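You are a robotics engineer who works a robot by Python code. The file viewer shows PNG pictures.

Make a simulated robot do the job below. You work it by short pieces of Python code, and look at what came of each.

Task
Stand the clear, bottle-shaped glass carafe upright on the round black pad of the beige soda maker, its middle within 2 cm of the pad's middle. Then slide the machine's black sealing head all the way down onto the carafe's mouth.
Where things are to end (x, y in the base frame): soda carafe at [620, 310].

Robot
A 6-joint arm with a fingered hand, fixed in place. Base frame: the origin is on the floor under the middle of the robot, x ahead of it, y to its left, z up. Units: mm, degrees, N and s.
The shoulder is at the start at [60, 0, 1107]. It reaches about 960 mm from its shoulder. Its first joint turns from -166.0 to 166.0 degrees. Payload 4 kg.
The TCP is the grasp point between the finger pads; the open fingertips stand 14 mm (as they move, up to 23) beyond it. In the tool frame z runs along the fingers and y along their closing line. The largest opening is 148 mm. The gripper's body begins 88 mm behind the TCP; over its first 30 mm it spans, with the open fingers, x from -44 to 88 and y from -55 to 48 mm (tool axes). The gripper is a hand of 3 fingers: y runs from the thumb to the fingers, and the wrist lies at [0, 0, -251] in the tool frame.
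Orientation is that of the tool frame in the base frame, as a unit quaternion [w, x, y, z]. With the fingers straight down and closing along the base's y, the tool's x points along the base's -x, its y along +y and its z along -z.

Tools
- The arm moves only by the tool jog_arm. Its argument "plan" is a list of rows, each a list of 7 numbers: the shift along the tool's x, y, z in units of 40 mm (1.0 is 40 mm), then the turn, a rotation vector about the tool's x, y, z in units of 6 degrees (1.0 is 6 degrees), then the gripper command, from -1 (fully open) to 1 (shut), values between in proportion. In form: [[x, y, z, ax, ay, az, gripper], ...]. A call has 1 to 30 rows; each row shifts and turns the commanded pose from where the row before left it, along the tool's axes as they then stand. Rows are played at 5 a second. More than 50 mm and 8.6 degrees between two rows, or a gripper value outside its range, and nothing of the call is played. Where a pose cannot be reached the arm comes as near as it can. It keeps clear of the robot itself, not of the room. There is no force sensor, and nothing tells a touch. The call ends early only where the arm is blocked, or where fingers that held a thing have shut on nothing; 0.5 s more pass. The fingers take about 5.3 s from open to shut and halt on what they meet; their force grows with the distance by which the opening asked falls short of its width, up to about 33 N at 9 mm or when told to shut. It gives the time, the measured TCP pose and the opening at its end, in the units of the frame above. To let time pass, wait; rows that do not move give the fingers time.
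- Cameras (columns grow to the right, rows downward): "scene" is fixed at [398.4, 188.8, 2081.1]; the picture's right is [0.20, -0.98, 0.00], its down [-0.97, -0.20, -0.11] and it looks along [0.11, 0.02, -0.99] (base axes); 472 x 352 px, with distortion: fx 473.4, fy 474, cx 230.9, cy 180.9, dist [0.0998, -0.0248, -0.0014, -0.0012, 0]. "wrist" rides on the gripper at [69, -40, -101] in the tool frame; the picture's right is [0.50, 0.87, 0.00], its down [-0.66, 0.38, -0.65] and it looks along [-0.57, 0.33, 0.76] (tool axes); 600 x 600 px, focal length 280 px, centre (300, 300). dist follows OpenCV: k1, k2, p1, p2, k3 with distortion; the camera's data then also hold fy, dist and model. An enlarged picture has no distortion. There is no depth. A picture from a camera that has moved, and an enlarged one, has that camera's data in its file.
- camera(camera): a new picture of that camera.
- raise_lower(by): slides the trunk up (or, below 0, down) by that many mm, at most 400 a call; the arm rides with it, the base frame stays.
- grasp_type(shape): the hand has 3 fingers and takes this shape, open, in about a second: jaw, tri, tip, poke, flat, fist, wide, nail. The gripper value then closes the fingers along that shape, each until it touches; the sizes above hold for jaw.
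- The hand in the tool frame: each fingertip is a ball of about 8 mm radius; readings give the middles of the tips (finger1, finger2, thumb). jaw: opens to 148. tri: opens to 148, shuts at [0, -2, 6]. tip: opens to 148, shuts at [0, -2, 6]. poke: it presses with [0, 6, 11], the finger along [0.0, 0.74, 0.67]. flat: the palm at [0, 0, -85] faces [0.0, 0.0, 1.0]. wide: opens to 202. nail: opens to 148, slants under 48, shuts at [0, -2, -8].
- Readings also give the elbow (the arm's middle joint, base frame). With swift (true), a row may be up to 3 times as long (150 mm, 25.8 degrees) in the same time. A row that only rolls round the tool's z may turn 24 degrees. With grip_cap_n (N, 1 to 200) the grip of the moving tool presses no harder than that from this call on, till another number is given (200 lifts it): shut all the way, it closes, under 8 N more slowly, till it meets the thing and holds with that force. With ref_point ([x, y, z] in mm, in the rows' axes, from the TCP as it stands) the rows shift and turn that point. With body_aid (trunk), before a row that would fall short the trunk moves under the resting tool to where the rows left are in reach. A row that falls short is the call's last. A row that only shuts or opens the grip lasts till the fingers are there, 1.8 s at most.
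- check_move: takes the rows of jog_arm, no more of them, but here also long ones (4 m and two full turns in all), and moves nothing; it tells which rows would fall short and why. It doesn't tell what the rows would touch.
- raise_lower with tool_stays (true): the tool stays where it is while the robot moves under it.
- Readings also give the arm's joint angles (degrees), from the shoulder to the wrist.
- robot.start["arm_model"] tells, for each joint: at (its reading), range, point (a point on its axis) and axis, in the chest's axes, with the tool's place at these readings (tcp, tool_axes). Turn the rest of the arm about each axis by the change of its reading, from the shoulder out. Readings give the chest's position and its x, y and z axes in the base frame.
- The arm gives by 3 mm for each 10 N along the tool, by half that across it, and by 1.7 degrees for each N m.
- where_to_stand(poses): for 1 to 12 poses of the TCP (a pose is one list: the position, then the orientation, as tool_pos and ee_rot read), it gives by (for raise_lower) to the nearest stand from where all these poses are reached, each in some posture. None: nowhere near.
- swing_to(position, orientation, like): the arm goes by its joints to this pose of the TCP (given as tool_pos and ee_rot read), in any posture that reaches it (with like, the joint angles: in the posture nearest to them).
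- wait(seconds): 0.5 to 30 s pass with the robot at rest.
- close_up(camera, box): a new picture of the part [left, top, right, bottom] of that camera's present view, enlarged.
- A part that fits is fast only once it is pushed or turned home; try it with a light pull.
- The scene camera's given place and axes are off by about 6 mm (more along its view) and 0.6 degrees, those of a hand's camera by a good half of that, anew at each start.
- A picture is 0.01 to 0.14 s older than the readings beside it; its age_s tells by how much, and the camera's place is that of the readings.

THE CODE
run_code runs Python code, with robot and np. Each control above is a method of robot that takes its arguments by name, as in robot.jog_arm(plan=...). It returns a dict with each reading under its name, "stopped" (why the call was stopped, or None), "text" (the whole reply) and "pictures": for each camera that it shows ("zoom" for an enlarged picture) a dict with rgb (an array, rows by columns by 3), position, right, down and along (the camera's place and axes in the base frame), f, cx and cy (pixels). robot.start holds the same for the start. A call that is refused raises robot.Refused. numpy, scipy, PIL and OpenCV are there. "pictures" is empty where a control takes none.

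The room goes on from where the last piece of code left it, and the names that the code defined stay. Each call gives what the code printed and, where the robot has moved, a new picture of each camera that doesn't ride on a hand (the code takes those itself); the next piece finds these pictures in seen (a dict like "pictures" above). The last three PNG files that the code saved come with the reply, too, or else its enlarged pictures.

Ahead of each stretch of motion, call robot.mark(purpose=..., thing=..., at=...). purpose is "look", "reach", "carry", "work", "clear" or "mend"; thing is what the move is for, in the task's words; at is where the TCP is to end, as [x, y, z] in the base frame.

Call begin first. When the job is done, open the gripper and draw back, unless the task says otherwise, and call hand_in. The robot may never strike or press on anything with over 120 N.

Request:
begin()

```text
The code runs in /workdir/runs/start0.
clock: 0.0
tool_pos: [414.8, -19.2, 1414.8]
ee_rot: [0.001, 0.001, 1.0, 0.0]
grip_width: 148.0
shape: jaw
fingertips: [[71.0, 40.8, 5.9], [-70.7, 40.9, 5.9], [-0.2, -81.4, 6.2]]
joint angles: [3.1, 8.6, 0.0, 53.8, -71.9, 161.5, -165.0]
elbow: [158.9, -5.7, 1489.8]
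trunk travel left (down, up): [-538.0, 52.0]
chest position: [0.6, 0.6, 1106.9]
chest axes: [[1.0, -0.0002, -0.0001], [0.0002, 1.0, -0.0004], [0.0001, 0.0004, 1.0]]
at 0 s; pictures: scene
```

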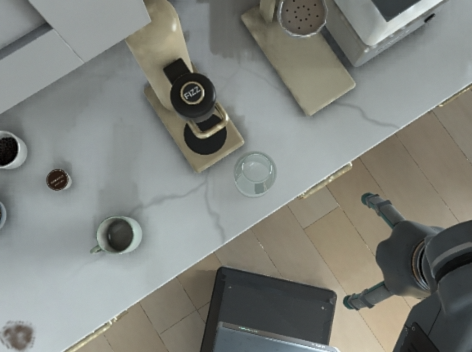

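```python
import numpy as np, json
from PIL import Image
s=robot.start
for k,v in s.items():
    if k!='pictures': print(k, v)
for k,p in s['pictures'].items():
    print(k,{a:b for a,b in p.items() if a!='rgb'})
z=robot.close_up(camera='scene',box=[130,20,310,220])
Image.fromarray(z['pictures']['zoom']['rgb']).save('z1.png')
print({a:b for a,b in z['pictures']['zoom'].items() if a!='rgb'})
z1=z['pictures']['zoom']
w=robot.camera(camera='wrist')
w0=w['pictures']['wrist']
Image.fromarray(w0['rgb']).save('w0.png')
print({a:b for a,b in w0.items() if a!='rgb'})
z=robot.close_up(camera='scene',box=[0,0,472,352])
z0=z['pictures']['zoom']
print({a:b for a,b in z0.items() if a!='rgb'})
Image.fromarray(z0['rgb']).save('z0.png')
```

```text
stopped None
text clock: 0.0
tool_pos: [414.8, -19.2, 1414.8]
ee_rot: [0.001, 0.001, 1.0, 0.0]
grip_width: 148.0
shape: jaw
fingertips: [[71.0, 40.8, 5.9], [-70.7, 40.9, 5.9], [-0.2, -81.4, 6.2]]
joint angles: [3.1, 8.6, 0.0, 53.8, -71.9, 161.5, -165.0]
elbow: [158.9, -5.7, 1489.8]
trunk travel left (down, up): [-538.0, 52.0]
chest position: [0.6, 0.6, 1106.9]
chest axes: [[1.0, -0.0002, -0.0001], [0.0002, 1.0, -0.0004], [0.0001, 0.0004, 1.0]]
clock 0.0
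tool_pos [414.8, -19.2, 1414.8]
ee_rot [0.001, 0.001, 1.0, 0.0]
grip_width 148.0
shape jaw
fingertips [[71.0, 40.8, 5.9], [-70.7, 40.9, 5.9], [-0.2, -81.4, 6.2]]
joint angles [3.1, 8.6, 0.0, 53.8, -71.9, 161.5, -165.0]
elbow [158.9, -5.7, 1489.8]
trunk travel left (down, up) [-538.0, 52.0]
chest position [0.6, 0.6, 1106.9]
chest axes [[1.0, -0.0002, -0.0001], [0.0002, 1.0, -0.0004], [0.0001, 0.0004, 1.0]]
arm_model {'at': [3.13, 8.64, 0.0, 53.84, -71.85, 161.47, -164.98], 'range': [[-164.0, 164.0], [-84.0, 118.0], [0.0, 0.0], [2.0, 147.0], [-164.0, 164.0], [-164.0, 164.0], [-172.0, 172.0]], 'point': [[59.9, -0.3, -165.5], [59.9, -0.4, 0.5], [77.5, -1.4, 116.8], [155.8, -5.8, 382.6], [226.8, -9.7, 462.0], [414.6, -20.0, 560.0], [414.7, -19.9, 490.0]], 'axis': [[0.0001, 0.0004, -1.0], [0.0547, 0.9985, 0.0004], [0.0, 0.0, 0.0], [0.0547, 0.9985, 0.0004], [0.8855, -0.0487, 0.4621], [0.8373, 0.2245, -0.4985], [0.0016, 0.0017, -1.0]], 'slides': [False, False, False, False, False, False, False], 'tcp': [415.0, -19.6, 309.4], 'tool_axes': [[-1.0, 0.0009, -0.0016], [0.0009, 1.0, 0.0017], [0.0016, 0.0017, -1.0]]}
scene {'position': array([ 398.4,  188.8, 2081.1]), 'right': array([ 0.198 , -0.9802,  0.    ]), 'down': array([-0.9745, -0.1968, -0.1077]), 'along': array([ 0.1056,  0.0213, -0.9942]), 'f': 473.4, 'cx': 230.9, 'cy': 180.9, 'fy': 474.0, 'dist': array([ 0.0998, -0.0248, -0.0014, -0.0012,  0.    ]), 'model': 'radial', 'age_s': 0.024}
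wrist {'position': array([ 347.6,  -58.3, 1515.7]), 'right': array([-4.996e-01,  8.662e-01, -1.000e-04]), 'down': array([0.6549, 0.3779, 0.6545]), 'along': array([ 0.5669,  0.327 , -0.7561]), 'f': 280.3, 'cx': 300.0, 'cy': 300.0, 'age_s': 0.03}
{'position': array([ 398.4,  188.8, 2081.1]), 'right': array([ 0.198 , -0.9802,  0.    ]), 'down': array([-0.9745, -0.1968, -0.1077]), 'along': array([ 0.1056,  0.0213, -0.9942]), 'f': 839.7, 'cx': 254.9, 'cy': 281.5, 'age_s': 0.024}
{'position': array([ 347.6,  -58.3, 1515.7]), 'right': array([-4.996e-01,  8.662e-01, -1.000e-04]), 'down': array([0.6549, 0.3779, 0.6545]), 'along': array([ 0.5669,  0.327 , -0.7561]), 'f': 280.3, 'cx': 300.0, 'cy': 300.0, 'age_s': 0.03}
{'position': array([ 398.4,  188.8, 2081.1]), 'right': array([ 0.198 , -0.9802,  0.    ]), 'down': array([-0.9745, -0.1968, -0.1077]), 'along': array([ 0.1056,  0.0213, -0.9942]), 'f': 478.5, 'cx': 230.6, 'cy': 179.8, 'age_s': 0.024}
at 0 s; pictures: z1.png, w0.png, z0.png
```

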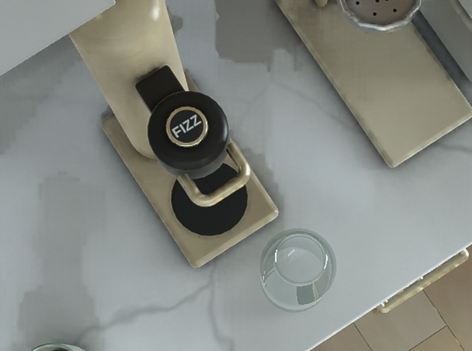

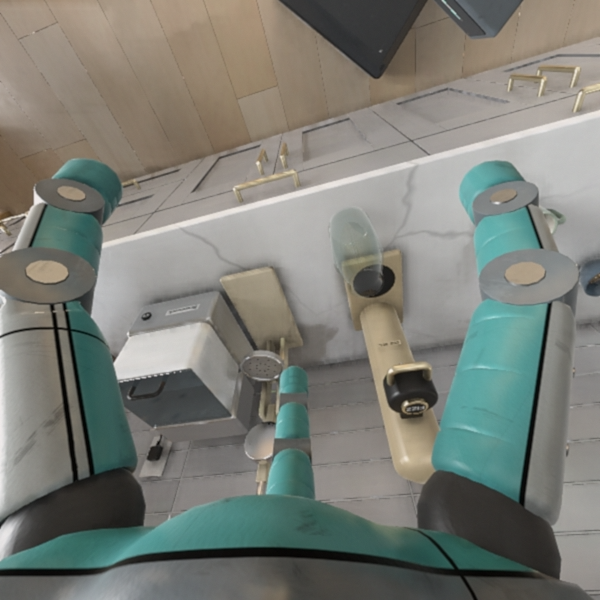

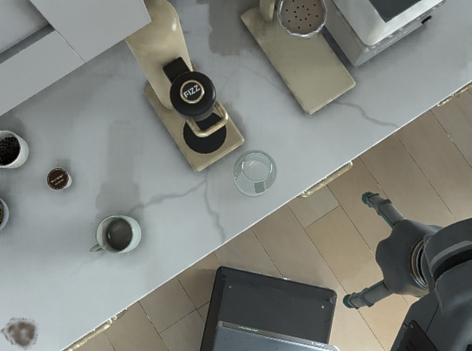

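```python
def zoom(cam,box,name,scale=1):
    z=robot.close_up(camera=cam,box=box)['pictures']['zoom']
    im=Image.fromarray(z['rgb'])
    if scale!=1: im=im.resize((im.width*scale,im.height*scale),Image.BICUBIC)
    im.save(name)
    print(name,z['rgb'].shape,{a:b for a,b in z.items() if a in('f','cx','cy')})
    return z
wa=zoom('wrist',[310,195,430,315],'wa.png')
wb=zoom('wrist',[340,320,460,440],'wb.png')
wc=zoom('wrist',[250,190,550,490],'wc.png')
```

```text
wa.png (600, 600, 3) {'f': 1401.4, 'cx': -50.0, 'cy': 525.0}
wb.png (600, 600, 3) {'f': 1401.4, 'cx': -200.0, 'cy': -100.0}
wc.png (600, 600, 3) {'f': 560.5, 'cx': 100.0, 'cy': 220.0}
at 0 s; pictures: wa.png, wb.png, wc.png
```

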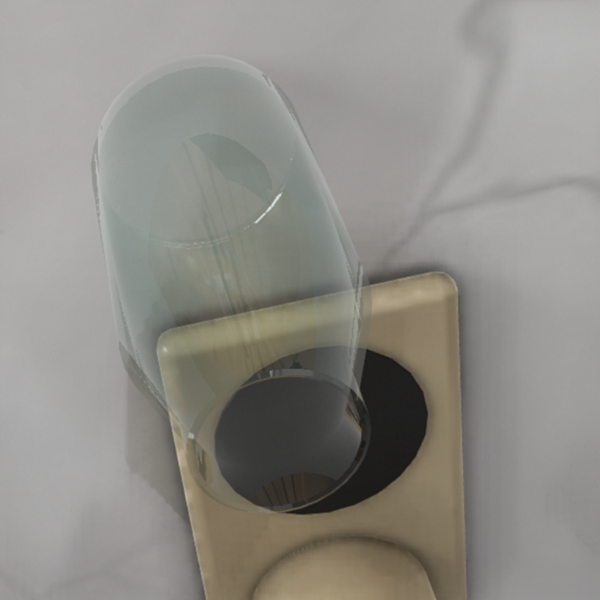

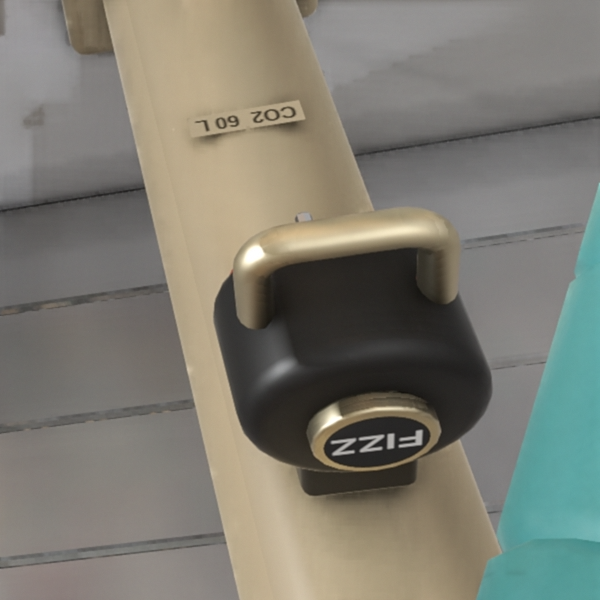

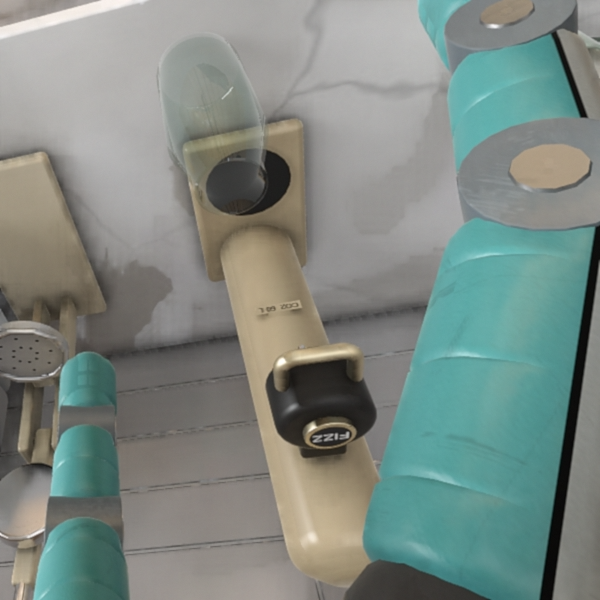

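```python
sa=zoom('scene',[216,144,296,204],'sa.png',2)
sb=zoom('scene',[150,55,250,145],'sb.png',2)
sc=zoom('scene',[160,105,260,180],'sc.png',2)
```

```text
sa.png (351, 472, 3) {'f': 2774.0, 'cx': 89.1, 'cy': 215.6}
sb.png (351, 472, 3) {'f': 1863.7, 'cx': 356.9, 'cy': 491.2}
sc.png (351, 472, 3) {'f': 2225.9, 'cx': 333.7, 'cy': 354.9}
at 0 s; pictures: sa.png, sb.png, sc.png
```

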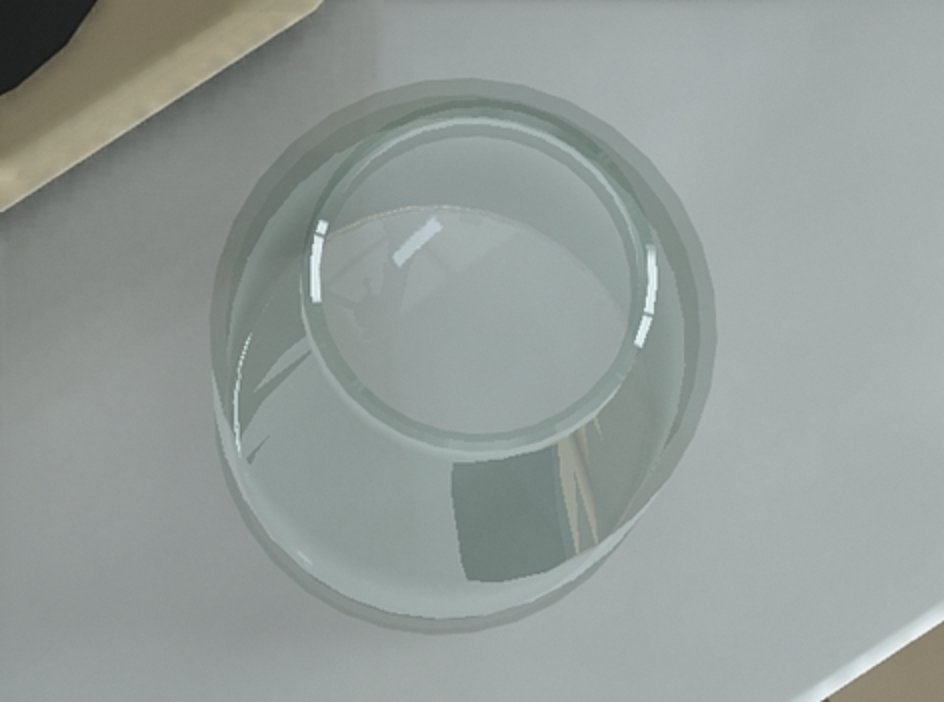

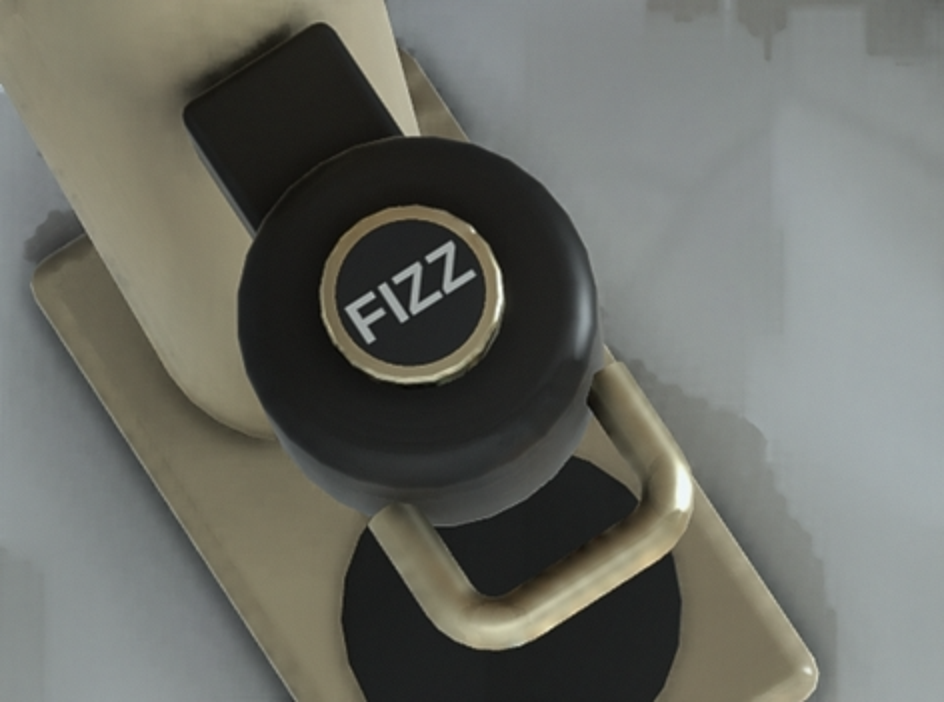

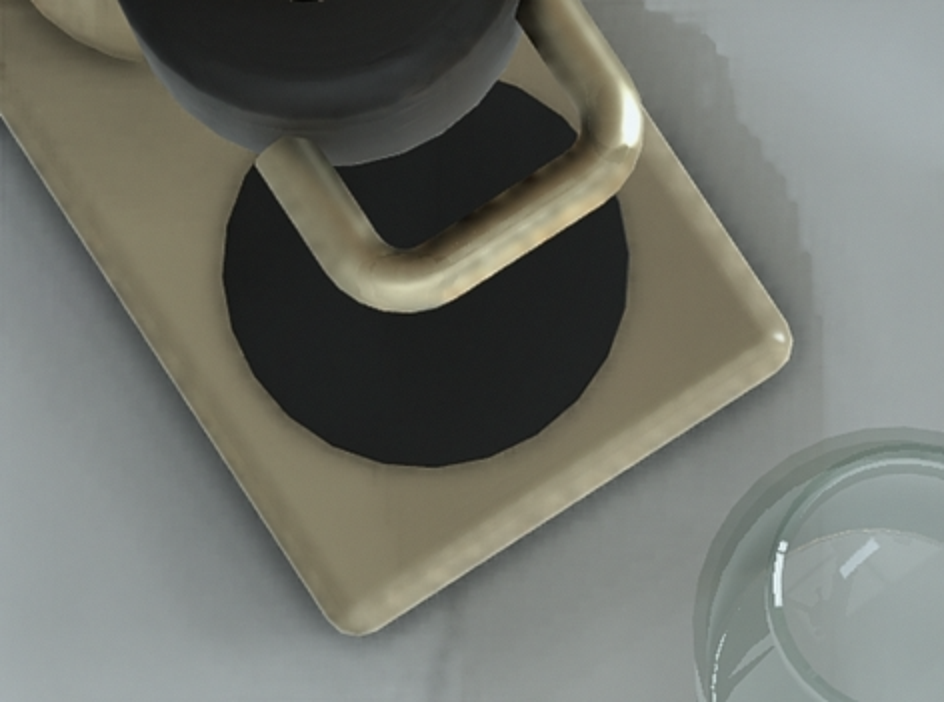

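```python
def ray(p,u,v,sc=1):
    u=(u+0.5)/sc-0.5 if sc!=1 else u; v=(v+0.5)/sc-0.5 if sc!=1 else v
    d=p['along']+p['right']*(u-p['cx'])/p['f']+p['down']*(v-p['cy'])/p['f']
    return np.array(p['position'],float),d/np.linalg.norm(d)
def tri(*rs):
    A=np.zeros((3,3));b=np.zeros(3)
    for o,d in rs:
        M=np.eye(3)-np.outer(d,d);A+=M;b+=M@o
    x=np.linalg.solve(A,b)
    return x.round(1),[round(float(np.linalg.norm(np.cross(x-o,d))),1) for o,d in rs]
def atz(r,z):
    o,d=r; return o+d*(z-o[2])/d[2]
def proj(p,X,sc=1):
    X=np.asarray(X,float)-p['position']
    zc=X@p['along']
    u=p['cx']+p['f']*(X@p['right'])/zc; v=p['cy']+p['f']*(X@p['down'])/zc
    if sc!=1: u=(u+.5)*sc-.5; v=(v+.5)*sc-.5
    return np.stack([u,v],-1)
print('pad',tri(ray(sc,426,268,2),ray(wa,321,430)))
print('fizz',tri(ray(sb,411,293,2),ray(wb,377,442)))
print('mouth',tri(ray(sa,480,272,2),ray(wa,279,440)))
print('bottom',tri(ray(sa,440,412,2),ray(wa,195,150)))
print('corner R',tri(ray(sc,785,340,2),ray(wa,163,338)))
print('corner L',tri(ray(sc,350,625,2),ray(wa,450,279)))
print('handle mid',tri(ray(sb,585,572,2),ray(wb,345,234)))
print('handle R',tri(ray(sb,668,495,2),ray(wb,258,256)))
print('handle L',tri(ray(sb,487,622,2),ray(wb,432,231)))
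print('handle root R',tri(ray(sb,605,378,2),ray(wb,255,315)))
print('handle root L',tri(ray(sb,393,515,2),ray(wb,438,290)))
print('arm root R',tri(ray(sb,325,23,2),ray(wb,305,494)))
print('arm root L',tri(ray(sb,185,108,2),ray(wb,414,483)))
```

```text
pad (array([610.5, 295.1, 981.2]), [2.5, 2.5])
fizz (array([ 614.2,  299.8, 1298.4]), [1.1, 1.1])
mouth (array([ 530.5,  165.3, 1163.9]), [1.8, 1.8])
bottom (array([528.9, 162.8, 967.8]), [2.4, 2.4])
corner R (array([611.6, 204. , 970.7]), [3.5, 3.5])
corner L (array([519.6, 295.5, 974. ]), [1.8, 1.8])
handle mid (array([ 567.9,  253.3, 1267.3]), [1.5, 1.5])
handle R (array([ 588.9,  238.6, 1267.3]), [1.2, 1.2])
handle L (array([ 552.3,  272. , 1269.2]), [1.3, 1.3])
handle root R (array([ 611.9,  257.7, 1268.7]), [1.3, 1.3])
handle root L (array([ 572.6,  297.1, 1268.7]), [0.5, 0.5])
arm root R (array([ 675.4,  334. , 1280.6]), [1.4, 1.4])
arm root L (array([ 650. ,  360.2, 1281.1]), [1.4, 1.4])
at 0 s; pictures: none, as the robot has not moved
```

```python
sd=zoom('scene',[345,175,425,235],'sd.png',2)
se=zoom('scene',[330,265,410,325],'se.png',2)
from scipy.spatial.transform import Rotation as Rot
def Rq(q): return Rot.from_quat([q[1],q[2],q[3],q[0]]).as_matrix()
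def qR(R):
    q=Rot.from_matrix(R).as_quat(); return [float(q[3]),float(q[0]),float(q[1]),float(q[2])]
R0=Rq(s['ee_rot']);P0=np.array(s['tool_pos'])
for t in s['fingertips']:
    X=P0+R0@np.array(t); print(X,proj(sd,X,2),proj(se,X,2))
# thumb joints in tool frame
for uv in [(70,193),(47,271),(33,190),(104,203),(96,280),(70,179),(72,212),(47,248),(47,303)]:
    o,d=ray(w0,*uv); o=R0.T@(o-P0); d=R0.T@d
    print(uv,[(o+d*(x-o[0])/d[0]).round(1) for x in (9,11)])
for uv in [(85,160),(120,190),(103,240),(110,350),(135,465),(10,520),(60,500)]:
    o,d=ray(w0,*uv); o=R0.T@(o-P0); d=R0.T@d
    print(uv,[(o+d*(x-o[0])/d[0]).round(1) for x in (0,)])
sf=zoom('scene',[200,180,472,352],'sf.png',2)
```

```text
sd.png (351, 472, 3) {'f': 2785.4, 'cx': -661.0, 'cy': 34.4}
se.png (351, 472, 3) {'f': 2789.2, 'cx': -573.2, 'cy': -488.1}
[ 343.89368381   21.74190632 1408.75809368] [ -28.73320838 1408.09994153] [148.63045709 364.92640803]
[ 485.59331701   21.55850668 1409.04149332] [176.55402848 237.33147095] [ 354.1977584  -807.43929103]
[ 414.8495995 -100.6002496 1408.6002496] [1085.1258296  1020.05002102] [1264.00908449  -23.6529121 ]
(70, 193) [array([  9. , -81.2, -20.7]), array([ 11. , -79.8, -23.4])]
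(47, 271) [array([  9. , -69.3, -50.7]), array([ 11. , -68.2, -52.4])]
(33, 190) [array([  9. , -86.8, -26.2]), array([ 11. , -85.2, -28.8])]
(104, 203) [array([  9. , -73.6, -18.3]), array([ 11. , -72.4, -21.1])]
(96, 280) [array([  9. , -60.8, -48.3]), array([ 11. , -60. , -50.1])]
(70, 179) [array([  9. , -84.8, -14.1]), array([ 11. , -83.2, -17.1])]
(72, 212) [array([  9. , -76.6, -28.3]), array([ 11. , -75.3, -30.8])]
(47, 248) [array([  9. , -73.1, -44.2]), array([ 11. , -71.9, -46.1])]
(47, 303) [array([  9. , -64.6, -58.6]), array([ 11. , -63.7, -60. ])]
(85, 160) [array([  0. , -95.7,  15.6])]
(120, 190) [array([  0. , -79.2,   6.8])]
(103, 240) [array([  0. , -70.3, -23.7])]
(110, 350) [array([  0. , -51.7, -59. ])]
(135, 465) [array([  0., -37., -81.])]
(10, 520) [array([  0. , -50.5, -90.8])]
(60, 500) [array([  0. , -45.7, -87.7])]
sf.png (351, 472, 3) {'f': 837.2, 'cx': 54.5, 'cy': 33.9}
at 0 s; pictures: sd.png, se.png, sf.png
```

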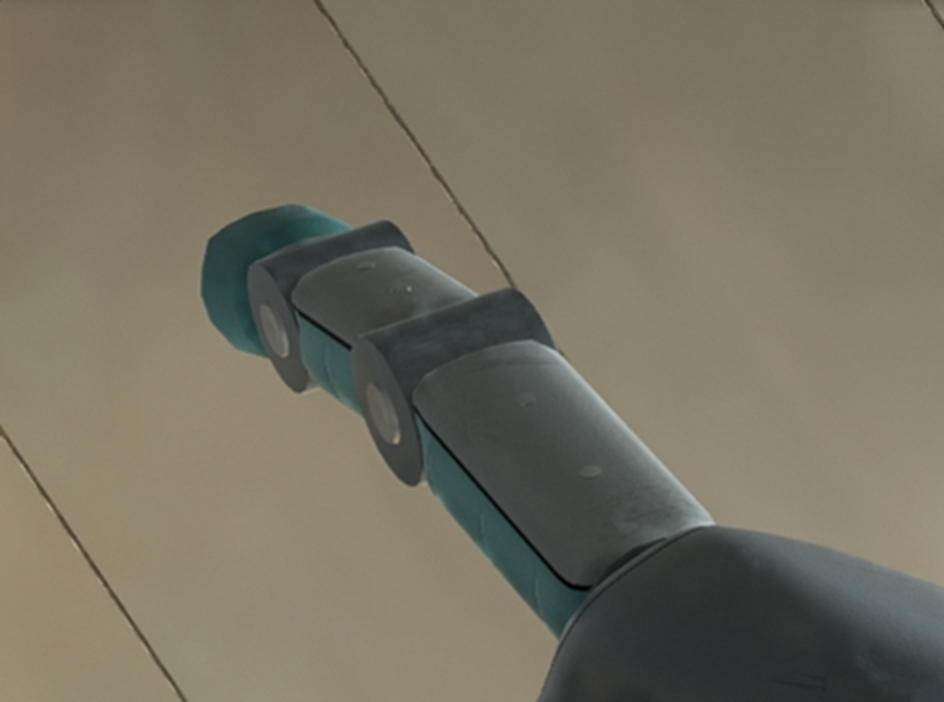

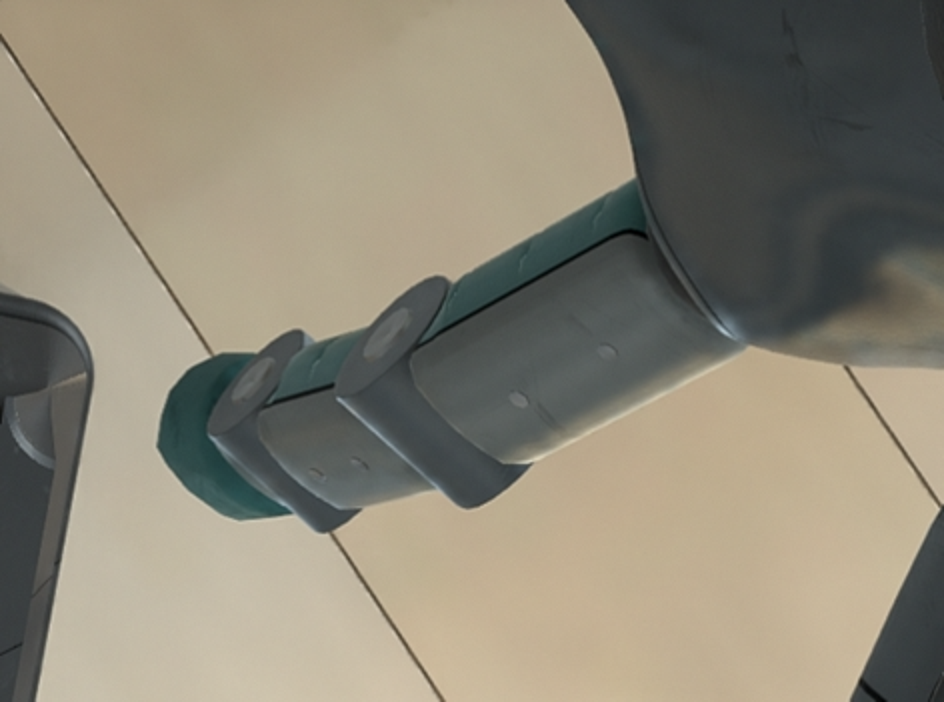

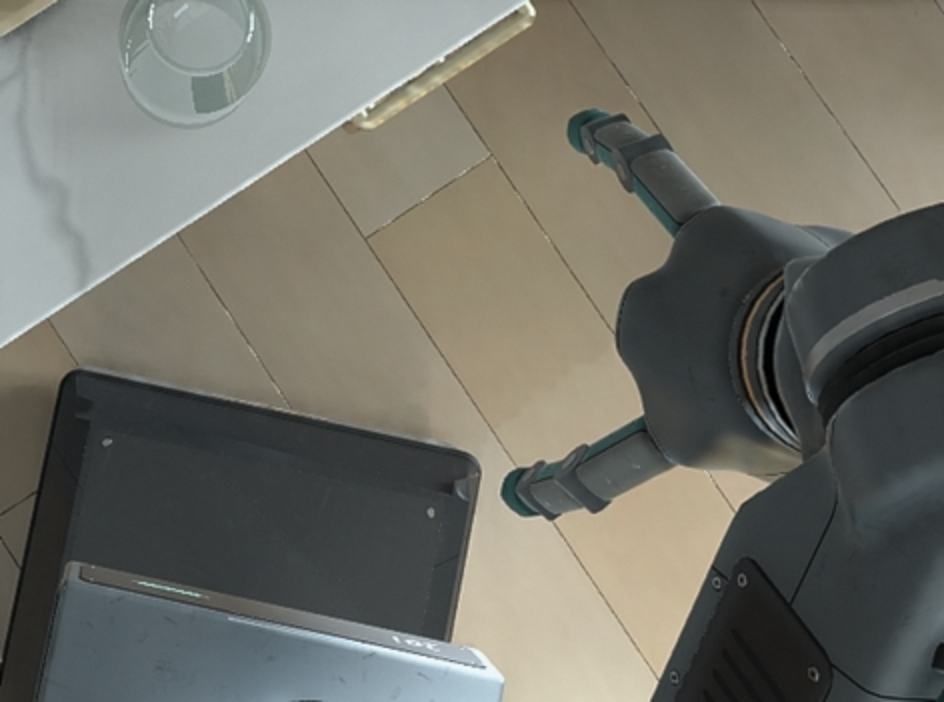

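```python
from scipy.optimize import least_squares
def corr(p,c):
    # c: 3 shift + 3 rot (deg) in camera axes
    B=np.stack([p['right'],p['down'],p['along']],1)
    B2=B@Rot.from_rotvec(np.radians(c[3:])).as_matrix()
    q=dict(p); q['position']=p['position']+B@c[:3]; q['right'],q['down'],q['along']=B2.T
    return q
obs={
'pad':[('s',sc,426,268,2),('w',wa,321,430,1)],
'fizz':[('s',sb,411,293,2),('w',wb,377,442,1)],
'mouth':[('s',sa,480,272,2),('w',wa,279,440,1)],
'cR':[('s',sc,783,335,2),('w',wa,165,342,1)],
'cL':[('s',sc,350,620,2),('w',wa,449,283,1)],
'hR':[('s',sb,668,495,2),('w',wb,258,256,1)],
'hL':[('s',sb,487,622,2),('w',wb,432,231,1)],
'aR':[('s',sb,325,23,2),('w',wb,305,494,1)],
'aL':[('s',sb,185,108,2),('w',wb,414,483,1)],
}
known=[('s',sd,275,280,2,P0+R0@np.array(s['fingertips'][1])),('s',se,232,436,2,P0+R0@np.array(s['fingertips'][0]))]
def bundle(verbose=True):
    names=list(obs)
    x0=np.concatenate([np.zeros(12)]+[tri(*[ray(*o[1:]) for o in obs[n]])[0] for n in names])
    def res(x):
        C={'s':x[:6],'w':x[6:12]}
        r=list(x[:6]/np.array([4,4,8,.4,.4,.4]))+list(x[6:12]/np.array([2.2,2.2,4,.22,.22,.22]))
        X={n:x[12+3*i:15+3*i] for i,n in enumerate(names)}
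        for n in names:
            for k,p,u,v,sc_ in obs[n]:
                o,d=ray(corr(p,C[k]),u,v,sc_); r+=list(np.cross(X[n]-o,d)/1.0)
        for k,p,u,v,sc_,Y in known:
            o,d=ray(corr(p,C[k]),u,v,sc_); r+=list(np.cross(Y-o,d)/1.5)
        r+=list((X['pad'][:2]-[620,310])/3.5)
        r+=list((X['pad'][:2]-X['fizz'][:2])/1.0)
        return np.array(r)
    sol=least_squares(res,x0); x=sol.x
    sd_=np.sqrt(np.diag(np.linalg.inv(sol.jac.T@sol.jac)))
    X={n:x[12+3*i:15+3*i] for i,n in enumerate(names)}
    if verbose:
        print('cost',sol.cost,'scene',x[:6].round(2),'wrist',x[6:12].round(2))
        for i,n in enumerate(names): print(n,X[n].round(1),sd_[12+3*i:15+3*i].round(1))
    return x[:6],x[6:12],X
cs,cw,X=bundle()
S=lambda p:corr(p,cs)
W=lambda p:corr(p,cw)
print('bottom',tri(ray(S(sa),440,412,2),ray(W(wa),195,145)))
def near_axis(r,xy):
    o,d=r; t=((np.array(xy)-o[:2])@d[:2])/(d[:2]@d[:2]); Q=o+t*d
    return Q.round(1), round(float(np.cross(d[:2]/np.linalg.norm(d[:2]),Q[:2]-xy)),1)
for uv in [(120,348),(362,262),(93,165),(285,95),(187,450),(370,425)]:
    print(uv,near_axis(ray(W(wa),*uv),X['mouth'][:2]))
print('nozzle',near_axis(ray(W(wb),304,214),X['pad'][:2]))
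```

```text
cost 4.35426201944885 scene [-1.02 -4.49  6.88  0.07 -0.62  0.04] wrist [ 0.64 -0.1   0.93 -0.09 -0.09 -0.17]
pad [619.7 309.9 959.7] [2.3 2.4 6.8]
fizz [ 619.7  309.9 1292.3] [2.2 2.4 4.1]
mouth [ 537.6  176.4 1147.7] [1.8 1.8 5.1]
cR [622.2 217.9 948.6] [2.7 2.4 7.7]
cL [528.1 311.3 951.3] [2.3 2.8 7.4]
hR [ 595.   248.9 1259.1] [2.1 2.1 4.2]
hL [ 557.8  282.8 1261. ] [2.  2.2 4.2]
aR [ 681.3  344.1 1274.7] [2.8 2.8 4.5]
aL [ 655.6  370.7 1275.1] [2.7 2.9 4.5]
bottom (array([537.8, 175.8, 933.2]), [0.4, 0.4])
(120, 348) (array([ 568.9,  141.7, 1079.4]), -46.7)
(362, 262) (array([ 498.5,  199.3, 1071.8]), 45.3)
(93, 165) (array([568.4, 142.4, 932.6]), -45.9)
(285, 95) (array([500.6, 198.5, 927. ]), 43.1)
(187, 450) (array([ 558.9,  155.2, 1143.2]), -30.1)
(370, 425) (array([ 514. ,  192.1, 1156.2]), 28.3)
nozzle (array([ 619.7,  310. , 1205.2]), 0.0)
at 0 s; pictures: none, as the robot has not moved
```

```python
from PIL import ImageDraw
def circ(c,r,z,n=72):
    t=np.linspace(0,2*np.pi,n); return np.stack([c[0]+r*np.cos(t),c[1]+r*np.sin(t),np.full(n,z)],1)
def overlay(p,curves,name,sc=1):
    im=Image.fromarray(p['rgb']); im=im.resize((im.width*sc,im.height*sc),Image.BICUBIC); d=ImageDraw.Draw(im)
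    for c in curves:
        for u,v in proj(p,c,sc): d.ellipse([u-1,v-1,u+1,v+1],fill=(255,0,0))
    im.save(name)
cc=[537.5,176.2]
cur=[circ(cc,45.5,930),circ(cc,45.5,1076),circ(cc,30,1147.7),circ([619.7,309.9],52,959.7)]
overlay(W(wa),cur,'o1.png'); overlay(S(sa),cur,'o2.png',2)
am=s['arm_model']
def fk(q,trunk=0):
    T=np.eye(4); pts=[]
    for i in range(7):
        a=np.array(am['axis'][i]); p=np.array(am['point'][i])
        pts.append((T@np.append(p,1))[:3])
        if np.linalg.norm(a)<.5: continue
        R=Rot.from_rotvec(a/np.linalg.norm(a)*np.radians(q[i]-am['at'][i])).as_matrix()
        M=np.eye(4);M[:3,:3]=R;M[:3,3]=p-R@p; T=T@M
    off=np.array([0.6,0.6,1106.9+trunk])
    return (T@np.append(am['tcp'],1))[:3]+off, T[:3,:3]@np.array(am['tool_axes']).T, np.array(pts)+off
rng=np.array(am['range'])
def ik(P,R,q0,trunk=0):
    idx=[0,1,3,4,5,6]
    def f(x):
        q=np.zeros(7);q[idx]=x; p,r,_=fk(q,trunk)
        return np.concatenate([(p-P)/100,Rot.from_matrix(r@R.T).as_rotvec()*3])
    x0=np.clip(np.array(q0,float)[idx],rng[idx,0]+.01,rng[idx,1]-.01)
    so=least_squares(f,x0,bounds=(rng[idx,0],rng[idx,1])); q=np.zeros(7);q[idx]=so.x
    return q,so.cost
def allik(P,R,trunk=0,n=25):
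    g=np.random.default_rng(0); out=[]
    for _ in range(n):
        q,c=ik(P,R,g.uniform(rng[:,0],rng[:,1]),trunk)
        if c<1e-6 and not any(np.abs(q-o).max()<2 for o in out): out.append(q)
    return out
def Rtool(yaw,pitch=0,roll=0):
    y,p=np.radians([yaw,pitch])
    z=np.array([np.cos(y)*np.cos(p),np.sin(y)*np.cos(p),-np.sin(p)]); yy=np.array([np.sin(y),-np.cos(y),0]); x=np.cross(yy,z)
    return np.stack([x,yy,z],1)@Rot.from_euler('z',roll,degrees=True).as_matrix()
for yaw in (52,58,65):
    R=Rtool(yaw); print('yaw',yaw)
    G=np.array([*cc,1018])-R@np.array([0,-18,-10])
    for nm,P in [('pre',G-R[:,2]*115+[0,0,20]),('grasp',G),('place',G+[82,134,28]),('handle',np.array([574,264,1260]))]:
        print(nm,P.round(),[q.round().tolist() for q in allik(P,R,n=12)])
# counter edge
print([atz(ray(S(z0),*uv),930).round() for uv in [(63,351),(250,226),(471,85)]])
```

```text
yaw 52
pre [ 487.   82. 1038.] [[23.0, 46.0, 0.0, 143.0, 68.0, 113.0, -136.0], [23.0, 46.0, 0.0, 143.0, -38.0, -113.0, 118.0]]
grasp [ 558.  173. 1018.] [[4.0, 50.0, 0.0, 133.0, 87.0, 112.0, -129.0], [4.0, 50.0, 0.0, 133.0, -20.0, -112.0, 124.0]]
place [ 640.  307. 1046.] [[-14.0, 49.0, 0.0, 116.0, 114.0, 93.0, -108.0], [-14.0, 49.0, 0.0, 116.0, -11.0, -93.0, 127.0]]
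handle [ 574  264 1260] [[-10.0, 15.0, 0.0, 125.0, 111.0, 72.0, -81.0], [-10.0, 15.0, 0.0, 125.0, -29.0, -72.0, 139.0]]
yaw 58
pre [ 497.   78. 1038.] [[24.0, 46.0, 0.0, 136.0, 62.0, 110.0, -128.0], [24.0, 46.0, 0.0, 136.0, -46.0, -110.0, 123.0]]
grasp [ 558.  175. 1018.] [[6.0, 50.0, 0.0, 129.0, 81.0, 109.0, -124.0], [6.0, 50.0, 0.0, 129.0, -29.0, -109.0, 126.0]]
place [ 640.  309. 1046.] [[-12.0, 50.0, 0.0, 112.0, 105.0, 93.0, -104.0], [-12.0, 50.0, 0.0, 112.0, -20.0, -93.0, 131.0]]
handle [ 574  264 1260] [[-8.0, 17.0, 0.0, 122.0, 100.0, 77.0, -78.0], [-8.0, 17.0, 0.0, 122.0, -36.0, -77.0, 145.0]]
yaw 65
pre [ 509.   73. 1038.] [[24.0, 47.0, 0.0, 128.0, 56.0, 109.0, -121.0], [24.0, 47.0, 0.0, 128.0, -54.0, -109.0, 130.0]]
grasp [ 558.  178. 1018.] [[7.0, 51.0, 0.0, 124.0, 74.0, 107.0, -119.0], [7.0, 51.0, 0.0, 124.0, -38.0, -107.0, 129.0]]
place [ 640.  312. 1046.] [[-10.0, 52.0, 0.0, 107.0, 95.0, 93.0, -100.0], [-10.0, 52.0, 0.0, 107.0, -29.0, -93.0, 136.0]]
handle [ 574  264 1260] [[-5.0, 20.0, 0.0, 117.0, 89.0, 83.0, -75.0], [-5.0, 20.0, 0.0, 117.0, -43.0, -83.0, 153.0]]
[array([ 55., 530., 930.]), array([424., 161., 930.]), array([ 869., -302.,  930.])]
at 0 s; pictures: o1.png, o2.png
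```

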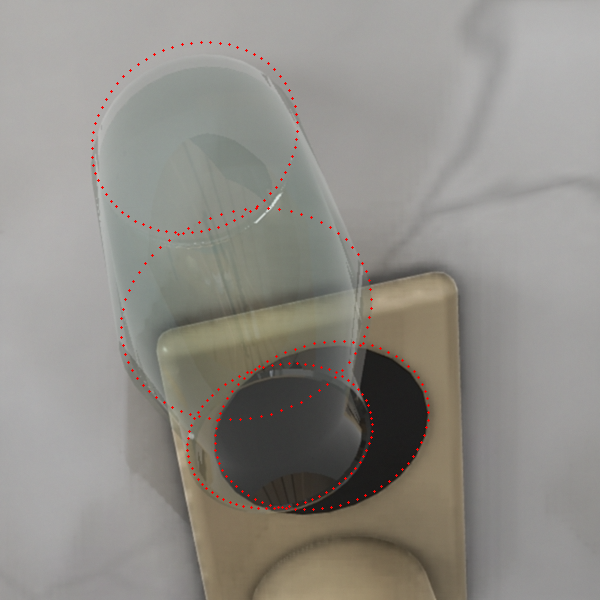

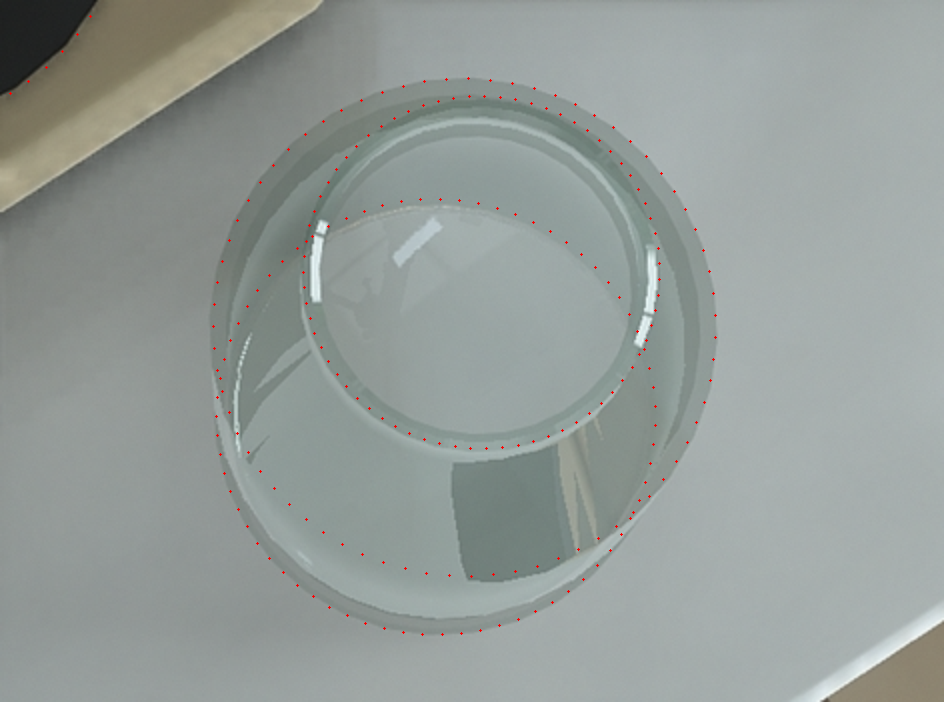

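```python
Rg=Rtool(58)
G=np.array([*cc,1024])-Rg@np.array([0,-18,-10])
PRE=G-Rg[:,2]*105+[0,0,22]
q0=np.array(am['at']); q1,c=ik(PRE,Rg,[24,46,0,136,62,110,-128]); print(PRE,q1,c)
for t in np.linspace(0,1,15):
    p,r,pts=fk(q0+(q1-q0)*t)
    tips=np.array([p+r@np.array(k) for k in s['fingertips']])
    d=(PRE-P0)/np.linalg.norm(PRE-P0)
    print(round(t,2),p.round(),r[:,2].round(2),'wrist',pts[5].round(),'over edge',((tips[:,0]+tips[:,1]-580)/2**.5).round(),'dev',np.linalg.norm(np.cross(p-P0,d)).round())
print(robot.where_to_stand(poses=[list(map(float,P))+qR(Rg) for P in (PRE,G,G+[82,134,28],[574,264,1260],[574,264,1190])])['text'])
print('dripper',tri(ray(S(z0),302,15),ray(W(w0),262,367)))
```

```text
[ 502.42253563   86.09688411 1046.        ] [  22.27463998   44.9078991     0.          136.37097221   64.2916923
  109.76617494 -126.68991192] 1.3948401115987594e-23
0.0 [ 416.  -19. 1416.] [ 0.  0. -1.] wrist [ 415.  -19. 1667.] over edge [-151.  -51. -187.] dev 1.0
0.07 [ 425.   -3. 1375.] [-0.12  0.11 -0.99] wrist [ 455.  -31. 1622.] over edge [-136.  -33. -168.] dev 4.0
0.14 [ 430.   13. 1336.] [-0.23  0.23 -0.95] wrist [ 488.  -44. 1573.] over edge [-122.  -17. -152.] dev 10.0
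0.21 [ 432.   30. 1302.] [-0.33  0.35 -0.88] wrist [ 514.  -58. 1522.] over edge [-108.   -4. -139.] dev 20.0
0.29 [ 432.   48. 1272.] [-0.4   0.47 -0.78] wrist [ 532.  -71. 1468.] over edge [ -94.    8. -127.] dev 31.0
0.36 [ 432.   65. 1246.] [-0.44  0.6  -0.67] wrist [ 543.  -85. 1414.] over edge [ -79.   20. -115.] dev 42.0
0.43 [ 434.   81. 1225.] [-0.45  0.71 -0.54] wrist [ 547.  -97. 1360.] over edge [ -63.   32. -104.] dev 52.0
0.5 [ 438.   95. 1207.] [-0.42  0.81 -0.4 ] wrist [ 543. -109. 1308.] over edge [-46.  43. -91.] dev 60.0
0.57 [ 445.  107. 1190.] [-0.35  0.9  -0.27] wrist [ 533. -118. 1257.] over edge [-28.  52. -77.] dev 65.0
0.64 [ 455.  114. 1174.] [-0.24  0.96 -0.14] wrist [ 516. -126. 1210.] over edge [-11.  60. -61.] dev 66.0
0.71 [ 467.  118. 1156.] [-0.11  0.99 -0.04] wrist [ 494. -131. 1167.] over edge [  4.  64. -46.] dev 62.0
0.79 [ 480.  117. 1135.] [0.05 1.   0.03] wrist [ 468. -134. 1128.] over edge [ 17.  63. -32.] dev 54.0
0.86 [ 492.  111. 1110.] [0.22 0.97 0.06] wrist [ 438. -134. 1095.] over edge [ 25.  56. -19.] dev 41.0
0.93 [ 500.  100. 1081.] [0.38 0.92 0.05] wrist [ 404. -131. 1067.] over edge [ 27.  43. -10.] dev 23.0
1.0 [ 502.   86. 1046.] [0.53 0.85 0.  ] wrist [ 370. -126. 1046.] over edge [21. 21. -6.] dev 0.0
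by: 0.0
dripper (array([ 874.1,  143.1, 1116.8]), [1.5, 1.5])
at 0 s; pictures: scene
```

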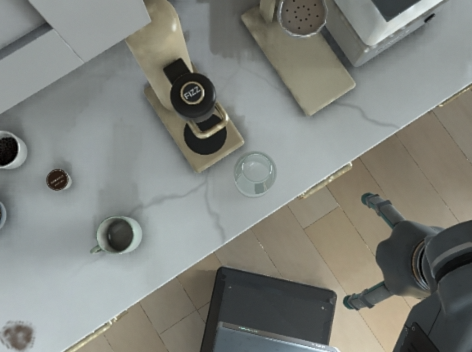

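```python
def rows_from(poses,P,R,grips):
    rows=[]
    if np.isscalar(grips): grips=[grips]*len(poses)
    for (p,r),g in zip(poses,grips):
        dp=R.T@(p-P); dr=np.degrees(Rot.from_matrix(R.T@r).as_rotvec())
        rows.append([*map(float,dp/40),*map(float,dr/6),float(g)]); P,R=p,r
    return rows
def orth(r): return Rot.from_matrix(r).as_matrix()
def ease(n,ramp=3):
    v=np.minimum(1,np.minimum(np.arange(1,n+1),np.arange(n,0,-1))/(ramp+0.0)); return np.cumsum(v)/v.sum()
from scipy.spatial.transform import Slerp
sl=Slerp([0,1],Rot.from_matrix([R0,Rg]))
print('angle',np.degrees(Rot.from_matrix(R0.T@Rg).magnitude()))
N=24
C1=P0+[0,0,-130]; C2=PRE-Rg[:,2]*35+[0,0,70]
poses=[];q=q0.copy()
for t in ease(N):
    p=(1-t)**3*P0+3*(1-t)**2*t*C1+3*(1-t)*t*t*C2+t**3*PRE; r=sl(min(t,1)).as_matrix()
    q,c=ik(p,r,q); poses.append((p,r))
    tips=np.array([p+r@np.array(k) for k in s['fingertips']])
    print(round(t,2),p.round(),r[:,2].round(2),q.round(),round(c,5),'clear',(np.linalg.norm(tips[:,:2]-cc,axis=1)-54).min().round())
rows=rows_from(poses,P0,R0,-1)
print(np.linalg.norm(np.array(rows)[:,:3],axis=1).max()*40,np.linalg.norm(np.array(rows)[:,3:6],axis=1).max()*6)
print(robot.check_move(plan=rows)['text'])
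```

```text
angle 139.86981775448444
0.02 [ 415.  -19. 1409.] [-0.01  0.02 -1.  ] [   4.    8.    0.   56.  -67.  158. -161.] 0.0 clear 110.0
0.05 [ 415.  -19. 1397.] [-0.04  0.07 -1.  ] [   6.    8.    0.   59.  -62.  155. -156.] 0.0 clear 112.0
0.09 [ 416.  -17. 1378.] [-0.07  0.15 -0.99] [   8.    8.    0.   63.  -53.  150. -149.] 0.0 clear 115.0
0.14 [ 418.  -15. 1360.] [-0.09  0.23 -0.97] [  11.    8.    0.   67.  -45.  146. -142.] 0.0 clear 117.0
0.18 [ 421.  -12. 1341.] [-0.11  0.31 -0.95] [  13.    9.    0.   72.  -38.  141. -136.] 0.0 clear 118.0
0.23 [ 424.   -9. 1322.] [-0.13  0.38 -0.92] [  15.    9.    0.   76.  -31.  136. -131.] 0.0 clear 119.0
0.27 [ 428.   -5. 1303.] [-0.13  0.46 -0.88] [  17.   10.    0.   80.  -24.  132. -126.] 0.0 clear 119.0
0.32 [ 432.   -0. 1283.] [-0.13  0.53 -0.84] [  18.   11.    0.   84.  -17.  128. -122.] 0.0 clear 118.0
0.36 [ 436.    5. 1264.] [-0.12  0.6  -0.79] [  20.   12.    0.   89.  -11.  124. -118.] 0.0 clear 117.0
0.41 [ 441.   10. 1245.] [-0.11  0.66 -0.74] [  21.   13.    0.   93.   -5.  120. -115.] 0.0 clear 108.0
0.45 [ 446.   16. 1226.] [-0.08  0.72 -0.69] [  22.   15.    0.   97.    1.  116. -112.] 0.0 clear 97.0
0.5 [ 452.   22. 1208.] [-0.06  0.78 -0.63] [  23.   16.    0.  101.    7.  112. -110.] 0.0 clear 86.0
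0.55 [ 457.   29. 1190.] [-0.02  0.82 -0.57] [  24.   18.    0.  105.   13.  109. -109.] 0.0 clear 76.0
0.59 [ 462.   35. 1172.] [ 0.02  0.86 -0.51] [  24.   20.    0.  108.   19.  106. -108.] 0.0 clear 67.0
0.64 [ 468.   41. 1155.] [ 0.06  0.89 -0.44] [  25.   22.    0.  112.   25.  103. -108.] 0.0 clear 59.0
0.68 [ 473.   48. 1138.] [ 0.11  0.92 -0.38] [  25.   24.    0.  116.   31.  101. -109.] 0.0 clear 53.0
0.73 [ 478.   54. 1123.] [ 0.17  0.93 -0.32] [  26.   27.    0.  119.   36.  100. -110.] 0.0 clear 48.0
0.77 [ 483.   60. 1107.] [ 0.22  0.94 -0.26] [  26.   30.    0.  122.   42.   99. -112.] 0.0 clear 45.0
0.82 [ 488.   66. 1093.] [ 0.28  0.94 -0.2 ] [  25.   33.    0.  125.   47.   99. -114.] 0.0 clear 44.0
0.86 [ 492.   72. 1080.] [ 0.34  0.93 -0.14] [  25.   36.    0.  128.   52.  100. -116.] 0.0 clear 45.0
0.91 [ 496.   77. 1067.] [ 0.4   0.91 -0.09] [  24.   39.    0.  131.   57.  102. -120.] 0.0 clear 46.0
0.95 [ 500.   82. 1056.] [ 0.47  0.88 -0.04] [  23.   42.    0.  134.   61.  106. -123.] 0.0 clear 49.0
0.98 [ 502.   85. 1049.] [ 0.51  0.86 -0.01] [  23.   44.    0.  136.   63.  108. -125.] 0.0 clear 51.0
1.0 [ 502.   86. 1046.] [0.53 0.85 0.  ] [  22.   45.    0.  136.   64.  110. -127.] 0.0 clear 53.0
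20.372056102581112 6.357718988840226
every row is in reach
fingertips at the last pose, as now bent (base frame): [[540.0, 70.0, 1118.0], [540.0, 70.0, 976.0], [436.0, 135.0, 1047.0]]
at 0 s; pictures: scene
```

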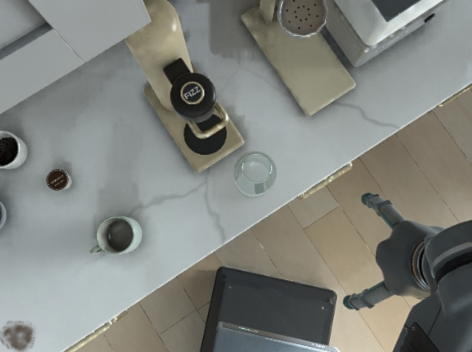

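```python
robot.mark(purpose='reach',thing='glass carafe',at=[round(float(v)) for v in G])
def show(r):
    print({k:r[k] for k in ('stopped','clock','tool_pos','ee_rot','grip_width','fingertips','joint angles','chest position')})
    Pm=np.array(r['tool_pos']);Rm=Rq(r['ee_rot'])
    print('dev from cmd',(Pm-CP).round(1),'rot(tool axes)',np.degrees(Rot.from_matrix(CR.T@Rm).as_rotvec()).round(2))
r=robot.jog_arm(plan=rows); CP,CR=PRE.copy(),Rg.copy(); show(r); r1=r
w1=robot.camera(camera='wrist')['pictures']['wrist']; Image.fromarray(w1['rgb']).resize((1200,1200),Image.BICUBIC).save('w1.png')
cur=[circ(cc,45.5,939),circ(cc,45.5,1076),circ(cc,30,1147.7),circ([619.7,309.9],52,959.7)]
overlay(W(w1),cur,'o1.png',2)
s1=zoom('scene',[205,140,335,237],'s1.png',2)
```

```text
{'stopped': None, 'clock': 6.0, 'tool_pos': [501.5, 87.5, 1048.5], 'ee_rot': [-0.343, 0.618, 0.344, 0.619], 'grip_width': 148.0, 'fingertips': [[71.0, 40.8, 5.9], [-70.7, 40.9, 5.9], [-0.2, -81.4, 6.2]], 'joint angles': [22.1, 44.4, 0.0, 136.6, 64.3, 109.7, -126.5], 'chest position': [0.9, 0.3, 1106.9]}
dev from cmd [-0.9  1.4  2.5] rot(tool axes) [ 0.09  0.03 -0.11]
s1.png (351, 472, 3) {'f': 1716.3, 'cx': 94.9, 'cy': 147.9}
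at 6 s; pictures: scene, w1.png, o1.png, s1.png
```

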